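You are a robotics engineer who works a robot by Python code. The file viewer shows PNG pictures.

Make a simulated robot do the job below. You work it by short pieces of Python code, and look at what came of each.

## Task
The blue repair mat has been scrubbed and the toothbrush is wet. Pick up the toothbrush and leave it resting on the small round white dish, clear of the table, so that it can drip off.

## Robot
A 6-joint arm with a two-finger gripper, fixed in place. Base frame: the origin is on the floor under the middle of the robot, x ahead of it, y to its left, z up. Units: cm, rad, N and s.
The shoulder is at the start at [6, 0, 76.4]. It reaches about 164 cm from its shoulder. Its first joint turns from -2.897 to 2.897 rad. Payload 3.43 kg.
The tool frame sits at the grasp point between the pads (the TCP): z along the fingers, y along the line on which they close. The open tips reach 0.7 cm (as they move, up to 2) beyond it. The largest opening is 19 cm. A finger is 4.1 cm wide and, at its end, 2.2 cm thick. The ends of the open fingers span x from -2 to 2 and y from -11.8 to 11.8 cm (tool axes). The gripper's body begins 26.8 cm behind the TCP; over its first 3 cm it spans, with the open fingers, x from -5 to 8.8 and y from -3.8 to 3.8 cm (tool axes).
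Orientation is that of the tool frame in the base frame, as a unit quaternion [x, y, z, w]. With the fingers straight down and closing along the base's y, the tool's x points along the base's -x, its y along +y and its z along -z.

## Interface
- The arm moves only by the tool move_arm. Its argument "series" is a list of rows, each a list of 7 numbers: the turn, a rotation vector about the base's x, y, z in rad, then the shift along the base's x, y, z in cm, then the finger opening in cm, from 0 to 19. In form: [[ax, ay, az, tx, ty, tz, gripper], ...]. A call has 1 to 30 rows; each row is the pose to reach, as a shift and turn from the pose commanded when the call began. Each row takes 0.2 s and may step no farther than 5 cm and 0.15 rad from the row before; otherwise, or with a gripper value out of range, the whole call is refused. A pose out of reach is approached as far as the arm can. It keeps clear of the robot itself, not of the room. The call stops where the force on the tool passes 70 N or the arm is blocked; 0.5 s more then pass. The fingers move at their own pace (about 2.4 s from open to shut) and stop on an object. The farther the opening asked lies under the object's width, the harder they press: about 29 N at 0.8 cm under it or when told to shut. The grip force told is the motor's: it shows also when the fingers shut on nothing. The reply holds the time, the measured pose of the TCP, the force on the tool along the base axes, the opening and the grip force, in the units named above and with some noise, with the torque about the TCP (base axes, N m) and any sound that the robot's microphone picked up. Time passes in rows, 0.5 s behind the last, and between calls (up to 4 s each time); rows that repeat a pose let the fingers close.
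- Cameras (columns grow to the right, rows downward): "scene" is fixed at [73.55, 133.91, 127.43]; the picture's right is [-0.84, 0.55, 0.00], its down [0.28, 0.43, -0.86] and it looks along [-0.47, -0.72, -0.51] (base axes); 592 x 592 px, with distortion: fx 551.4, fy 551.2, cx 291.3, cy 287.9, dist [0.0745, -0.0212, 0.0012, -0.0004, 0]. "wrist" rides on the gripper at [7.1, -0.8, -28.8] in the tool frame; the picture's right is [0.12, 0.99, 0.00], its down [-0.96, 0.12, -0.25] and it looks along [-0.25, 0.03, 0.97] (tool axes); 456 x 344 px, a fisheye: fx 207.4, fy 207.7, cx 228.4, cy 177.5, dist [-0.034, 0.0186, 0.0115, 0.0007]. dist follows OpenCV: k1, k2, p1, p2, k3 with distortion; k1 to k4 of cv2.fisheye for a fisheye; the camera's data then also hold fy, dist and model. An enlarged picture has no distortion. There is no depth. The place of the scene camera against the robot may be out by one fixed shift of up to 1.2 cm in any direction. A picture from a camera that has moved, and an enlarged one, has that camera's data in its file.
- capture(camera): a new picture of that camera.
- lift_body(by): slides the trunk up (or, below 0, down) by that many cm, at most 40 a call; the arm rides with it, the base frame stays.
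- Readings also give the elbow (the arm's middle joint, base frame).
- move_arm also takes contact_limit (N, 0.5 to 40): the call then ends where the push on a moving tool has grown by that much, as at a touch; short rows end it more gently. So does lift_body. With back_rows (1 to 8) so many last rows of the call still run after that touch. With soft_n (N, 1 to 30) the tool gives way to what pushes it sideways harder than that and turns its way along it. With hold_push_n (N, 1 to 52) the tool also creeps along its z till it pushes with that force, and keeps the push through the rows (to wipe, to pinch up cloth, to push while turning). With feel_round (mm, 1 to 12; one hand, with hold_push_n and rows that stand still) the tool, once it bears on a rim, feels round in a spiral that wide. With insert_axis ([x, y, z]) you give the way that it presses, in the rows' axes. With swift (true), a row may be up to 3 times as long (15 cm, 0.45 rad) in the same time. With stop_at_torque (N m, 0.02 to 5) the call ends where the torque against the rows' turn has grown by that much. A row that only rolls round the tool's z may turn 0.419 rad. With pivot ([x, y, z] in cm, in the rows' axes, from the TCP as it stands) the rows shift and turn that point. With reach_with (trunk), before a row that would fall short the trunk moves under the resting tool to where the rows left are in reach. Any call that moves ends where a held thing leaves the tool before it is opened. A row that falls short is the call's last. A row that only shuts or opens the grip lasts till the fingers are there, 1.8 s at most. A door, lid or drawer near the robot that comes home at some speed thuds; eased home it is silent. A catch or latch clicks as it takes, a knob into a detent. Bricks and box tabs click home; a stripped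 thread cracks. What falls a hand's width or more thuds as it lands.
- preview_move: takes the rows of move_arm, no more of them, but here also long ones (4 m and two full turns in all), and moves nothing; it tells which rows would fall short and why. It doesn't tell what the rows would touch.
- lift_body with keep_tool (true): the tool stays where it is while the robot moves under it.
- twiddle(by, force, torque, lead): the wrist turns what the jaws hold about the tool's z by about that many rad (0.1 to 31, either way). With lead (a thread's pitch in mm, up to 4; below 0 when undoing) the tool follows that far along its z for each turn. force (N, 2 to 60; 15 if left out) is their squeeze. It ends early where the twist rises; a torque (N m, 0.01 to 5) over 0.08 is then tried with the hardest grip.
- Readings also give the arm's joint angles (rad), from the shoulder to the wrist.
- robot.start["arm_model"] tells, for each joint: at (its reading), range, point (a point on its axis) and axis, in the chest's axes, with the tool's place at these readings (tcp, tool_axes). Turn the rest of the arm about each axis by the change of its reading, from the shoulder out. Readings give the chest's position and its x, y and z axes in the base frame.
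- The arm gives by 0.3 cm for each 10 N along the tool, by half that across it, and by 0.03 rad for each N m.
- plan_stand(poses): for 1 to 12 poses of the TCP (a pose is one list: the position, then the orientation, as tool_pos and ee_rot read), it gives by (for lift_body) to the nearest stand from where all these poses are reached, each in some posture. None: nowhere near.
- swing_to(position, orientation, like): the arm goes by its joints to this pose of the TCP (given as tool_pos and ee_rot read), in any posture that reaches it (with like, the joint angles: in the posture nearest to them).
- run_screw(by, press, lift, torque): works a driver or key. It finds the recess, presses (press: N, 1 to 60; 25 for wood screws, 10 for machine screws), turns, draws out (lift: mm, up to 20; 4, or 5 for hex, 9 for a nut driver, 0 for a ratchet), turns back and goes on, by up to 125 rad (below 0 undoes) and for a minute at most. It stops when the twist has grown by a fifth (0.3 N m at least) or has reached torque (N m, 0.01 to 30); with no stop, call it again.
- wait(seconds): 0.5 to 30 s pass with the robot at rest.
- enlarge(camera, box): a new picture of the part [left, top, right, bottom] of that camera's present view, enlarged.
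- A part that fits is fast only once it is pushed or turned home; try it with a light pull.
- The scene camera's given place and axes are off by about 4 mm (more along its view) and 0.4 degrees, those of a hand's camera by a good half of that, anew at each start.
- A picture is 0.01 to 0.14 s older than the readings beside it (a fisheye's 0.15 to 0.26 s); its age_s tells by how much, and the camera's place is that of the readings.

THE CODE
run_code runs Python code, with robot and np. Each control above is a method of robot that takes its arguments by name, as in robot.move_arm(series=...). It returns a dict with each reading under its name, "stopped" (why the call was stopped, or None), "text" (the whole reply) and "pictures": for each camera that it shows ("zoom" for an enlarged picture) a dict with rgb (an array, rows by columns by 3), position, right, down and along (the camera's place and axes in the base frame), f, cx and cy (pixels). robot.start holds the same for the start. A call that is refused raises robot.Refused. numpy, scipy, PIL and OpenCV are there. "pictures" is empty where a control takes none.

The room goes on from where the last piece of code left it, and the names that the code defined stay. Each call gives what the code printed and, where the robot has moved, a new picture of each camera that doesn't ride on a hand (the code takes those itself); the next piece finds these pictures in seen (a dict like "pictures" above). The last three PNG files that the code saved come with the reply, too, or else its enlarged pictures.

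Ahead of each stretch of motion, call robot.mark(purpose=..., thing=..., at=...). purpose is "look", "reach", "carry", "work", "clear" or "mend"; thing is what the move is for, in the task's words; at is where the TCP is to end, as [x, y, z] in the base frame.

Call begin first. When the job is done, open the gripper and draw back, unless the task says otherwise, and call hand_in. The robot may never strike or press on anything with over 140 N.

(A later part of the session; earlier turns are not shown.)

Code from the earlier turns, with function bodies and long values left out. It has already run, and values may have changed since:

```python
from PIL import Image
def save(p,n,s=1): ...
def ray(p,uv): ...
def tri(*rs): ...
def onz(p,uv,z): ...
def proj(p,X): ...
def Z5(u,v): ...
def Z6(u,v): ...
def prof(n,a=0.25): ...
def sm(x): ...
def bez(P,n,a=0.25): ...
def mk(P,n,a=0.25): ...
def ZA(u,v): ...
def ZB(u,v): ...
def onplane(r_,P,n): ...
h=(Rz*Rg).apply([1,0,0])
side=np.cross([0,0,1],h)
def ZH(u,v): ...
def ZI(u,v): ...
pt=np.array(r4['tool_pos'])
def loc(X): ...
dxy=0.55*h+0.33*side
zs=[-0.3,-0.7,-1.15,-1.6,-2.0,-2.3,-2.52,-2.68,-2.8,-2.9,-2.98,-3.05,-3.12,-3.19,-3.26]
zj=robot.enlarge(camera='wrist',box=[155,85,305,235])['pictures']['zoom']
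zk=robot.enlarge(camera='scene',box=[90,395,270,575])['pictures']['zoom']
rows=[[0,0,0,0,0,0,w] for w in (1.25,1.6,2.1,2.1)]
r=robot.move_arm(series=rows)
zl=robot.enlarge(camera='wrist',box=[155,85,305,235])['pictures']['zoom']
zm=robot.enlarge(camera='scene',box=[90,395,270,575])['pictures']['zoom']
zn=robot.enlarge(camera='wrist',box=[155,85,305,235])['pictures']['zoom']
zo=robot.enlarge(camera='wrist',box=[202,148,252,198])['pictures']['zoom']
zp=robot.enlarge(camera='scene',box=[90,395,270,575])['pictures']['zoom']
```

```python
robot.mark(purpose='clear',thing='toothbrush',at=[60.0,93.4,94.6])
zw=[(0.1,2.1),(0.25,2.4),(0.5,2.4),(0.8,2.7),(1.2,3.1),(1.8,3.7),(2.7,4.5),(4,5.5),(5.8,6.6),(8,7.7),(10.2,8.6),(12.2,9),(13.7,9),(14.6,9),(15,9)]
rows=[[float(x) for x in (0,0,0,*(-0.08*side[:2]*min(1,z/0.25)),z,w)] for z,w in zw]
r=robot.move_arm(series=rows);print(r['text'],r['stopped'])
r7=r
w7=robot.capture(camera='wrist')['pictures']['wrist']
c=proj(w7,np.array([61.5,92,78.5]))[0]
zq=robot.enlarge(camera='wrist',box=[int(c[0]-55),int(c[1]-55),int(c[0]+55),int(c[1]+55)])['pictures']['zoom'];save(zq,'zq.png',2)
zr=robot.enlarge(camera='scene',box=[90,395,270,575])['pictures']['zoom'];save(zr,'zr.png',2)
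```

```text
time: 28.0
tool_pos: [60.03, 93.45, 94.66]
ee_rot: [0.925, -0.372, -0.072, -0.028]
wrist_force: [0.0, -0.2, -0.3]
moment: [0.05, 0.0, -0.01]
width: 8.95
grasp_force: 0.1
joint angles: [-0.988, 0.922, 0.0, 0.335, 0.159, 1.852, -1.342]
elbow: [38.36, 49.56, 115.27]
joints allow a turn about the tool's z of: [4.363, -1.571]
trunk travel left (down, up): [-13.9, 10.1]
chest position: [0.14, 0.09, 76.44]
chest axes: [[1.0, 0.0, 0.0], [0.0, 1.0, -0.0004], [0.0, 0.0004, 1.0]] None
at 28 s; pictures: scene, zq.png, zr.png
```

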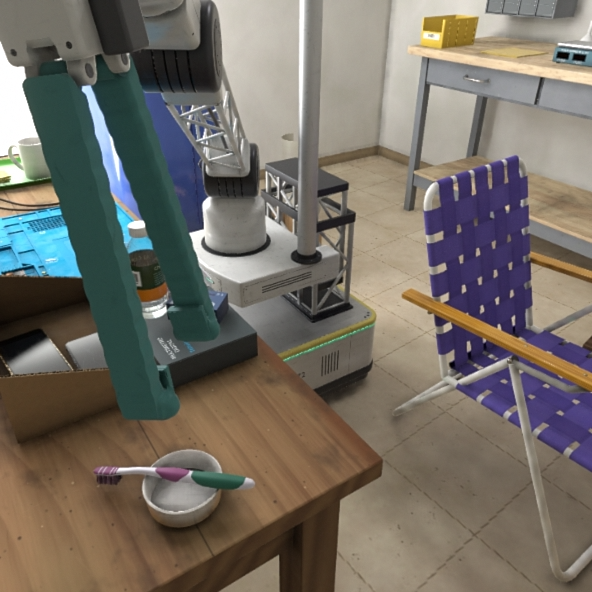

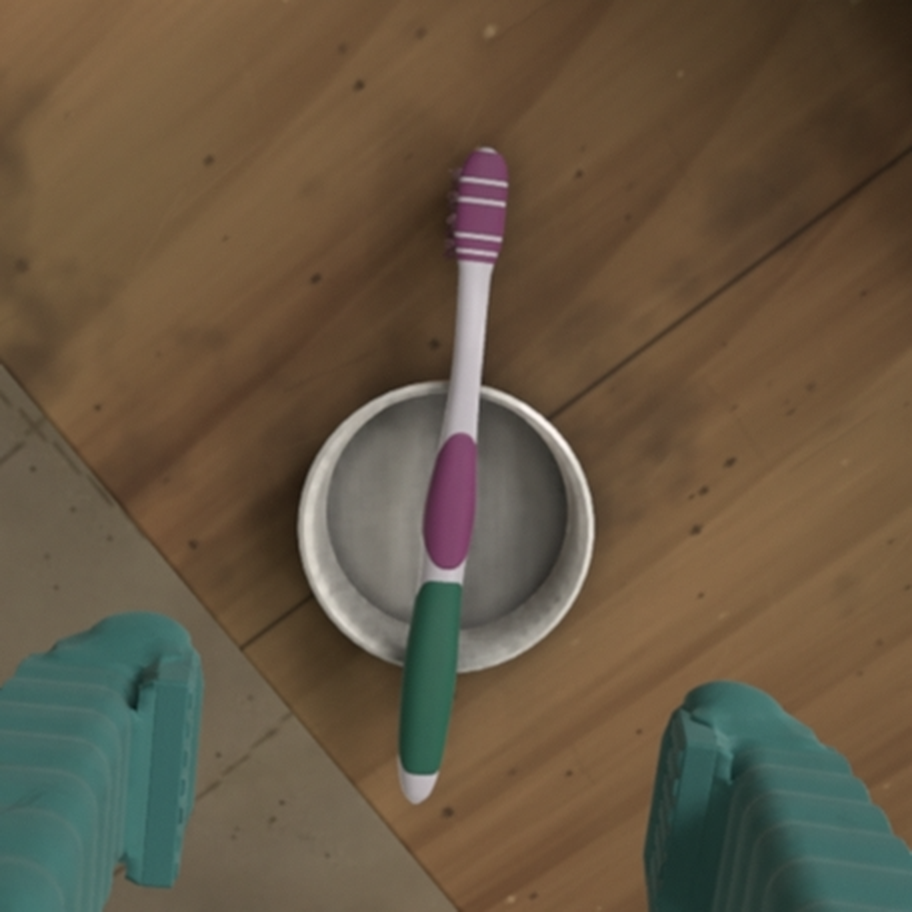

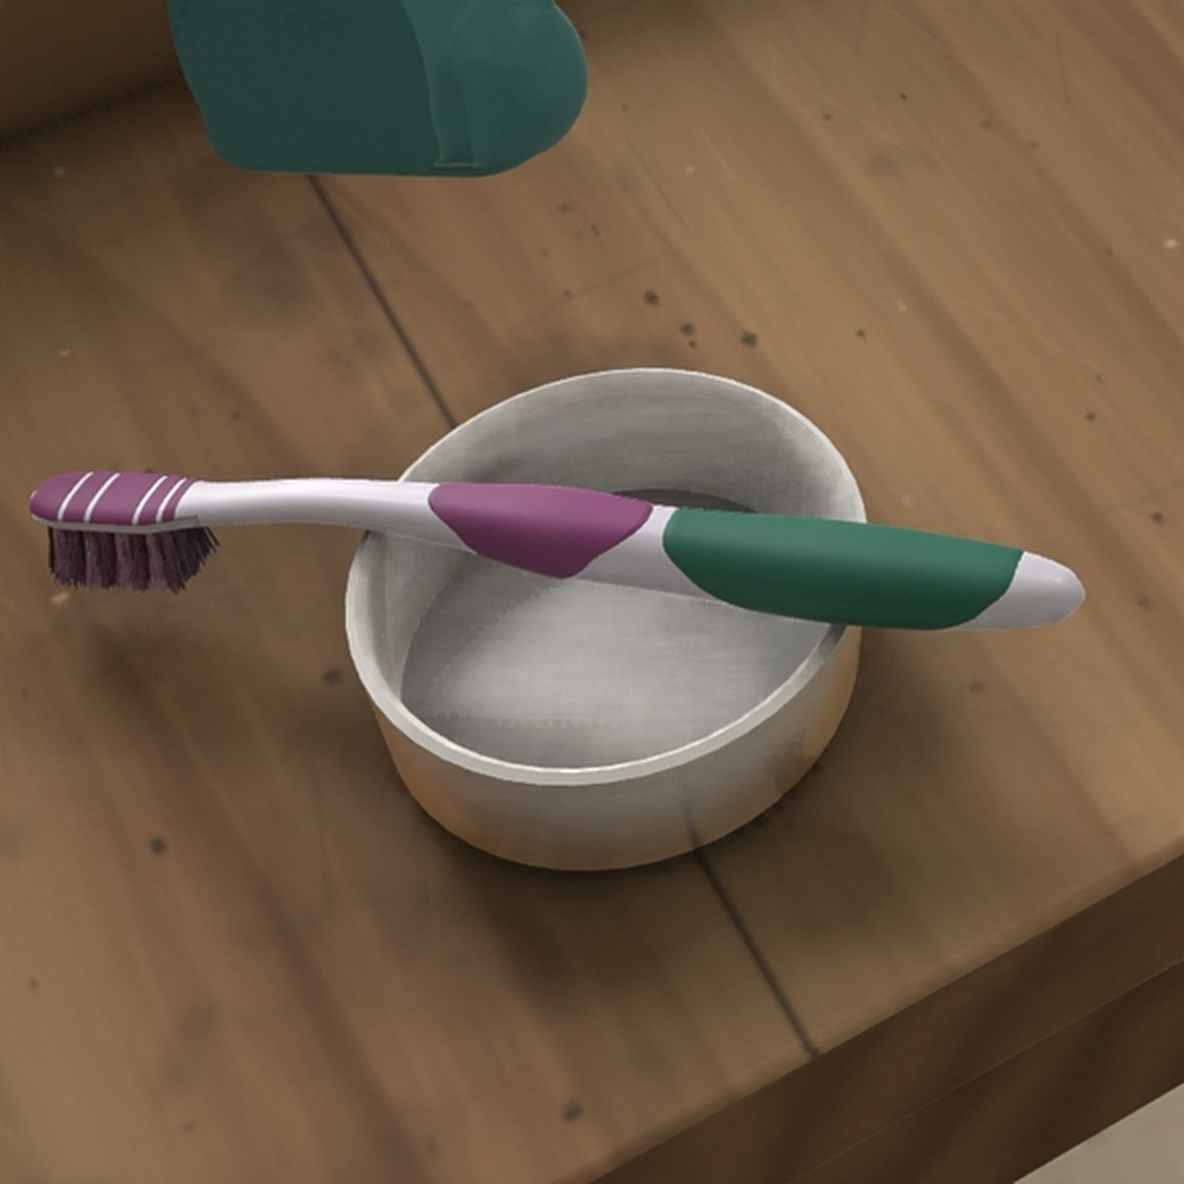

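```python
def ZQ(u,v): return ray(zq,(u/2-.25,v/2-.25))
def ZR(u,v): return ray(zr,(u/2-.25,v/2-.25))
for k,a,b in (('tail',ZQ(416,803),ZR(1085,596)),('head tip',ZQ(486,147),ZR(30,503)),('bristle front',ZQ(452,175),ZR(55,584)),('bristle back',ZQ(447,250),ZR(180,591)),('table speck',ZQ(434,344),ZR(332,677)),('table speck',ZQ(579,174),ZR(236,415)),('table speck',ZQ(315,278),ZR(157,846))):
    print(k,tri(a,b))
zs_=robot.enlarge(camera='scene',box=[90,395,270,575])['pictures']['zoom']
def cen(p):
    a=p['rgb'].astype(int)[225:300,5:110];m=(a[...,0]-a[...,1]>25)&(a[...,2]-a[...,1]>12);return np.argwhere(m).mean(0).round(1)
print(cen(zp),cen(zr),cen(zs_))
```

```text
tail (array([54.92, 98.34, 79.36]), [0.07, 0.07])
head tip (array([68.37, 85.85, 78.02]), [0.02, 0.02])
bristle front (array([68.39, 86.98, 77.17]), [0.02, 0.02])
bristle back (array([66.81, 88.25, 77.15]), [0.12, 0.12])
table speck (array([64.98, 90.15, 75.76]), [0.05, 0.05])
table speck (array([65.4 , 84.32, 76.5 ]), [0.9, 0.9])
table speck (array([68.49, 91.77, 75.77]), [0.04, 0.04])
[23.3 48.9] [23.3 48.9] [23.2 48.8]
at 28 s; pictures: 057_zoom.png
```

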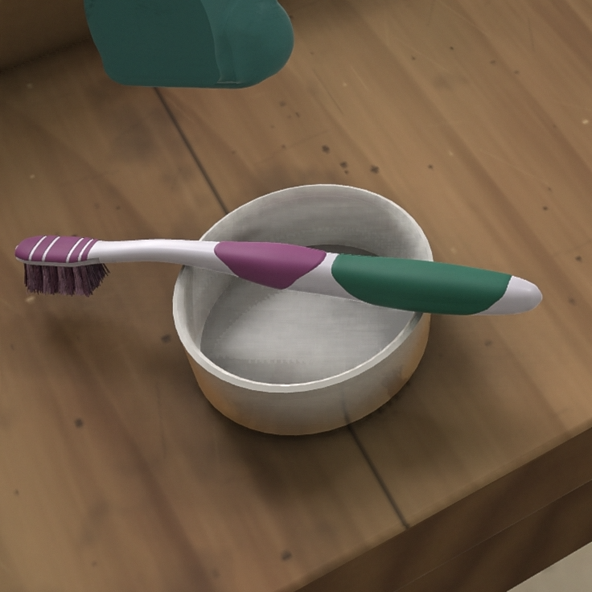

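Request:
hand_in()

```text
Handed in.
```

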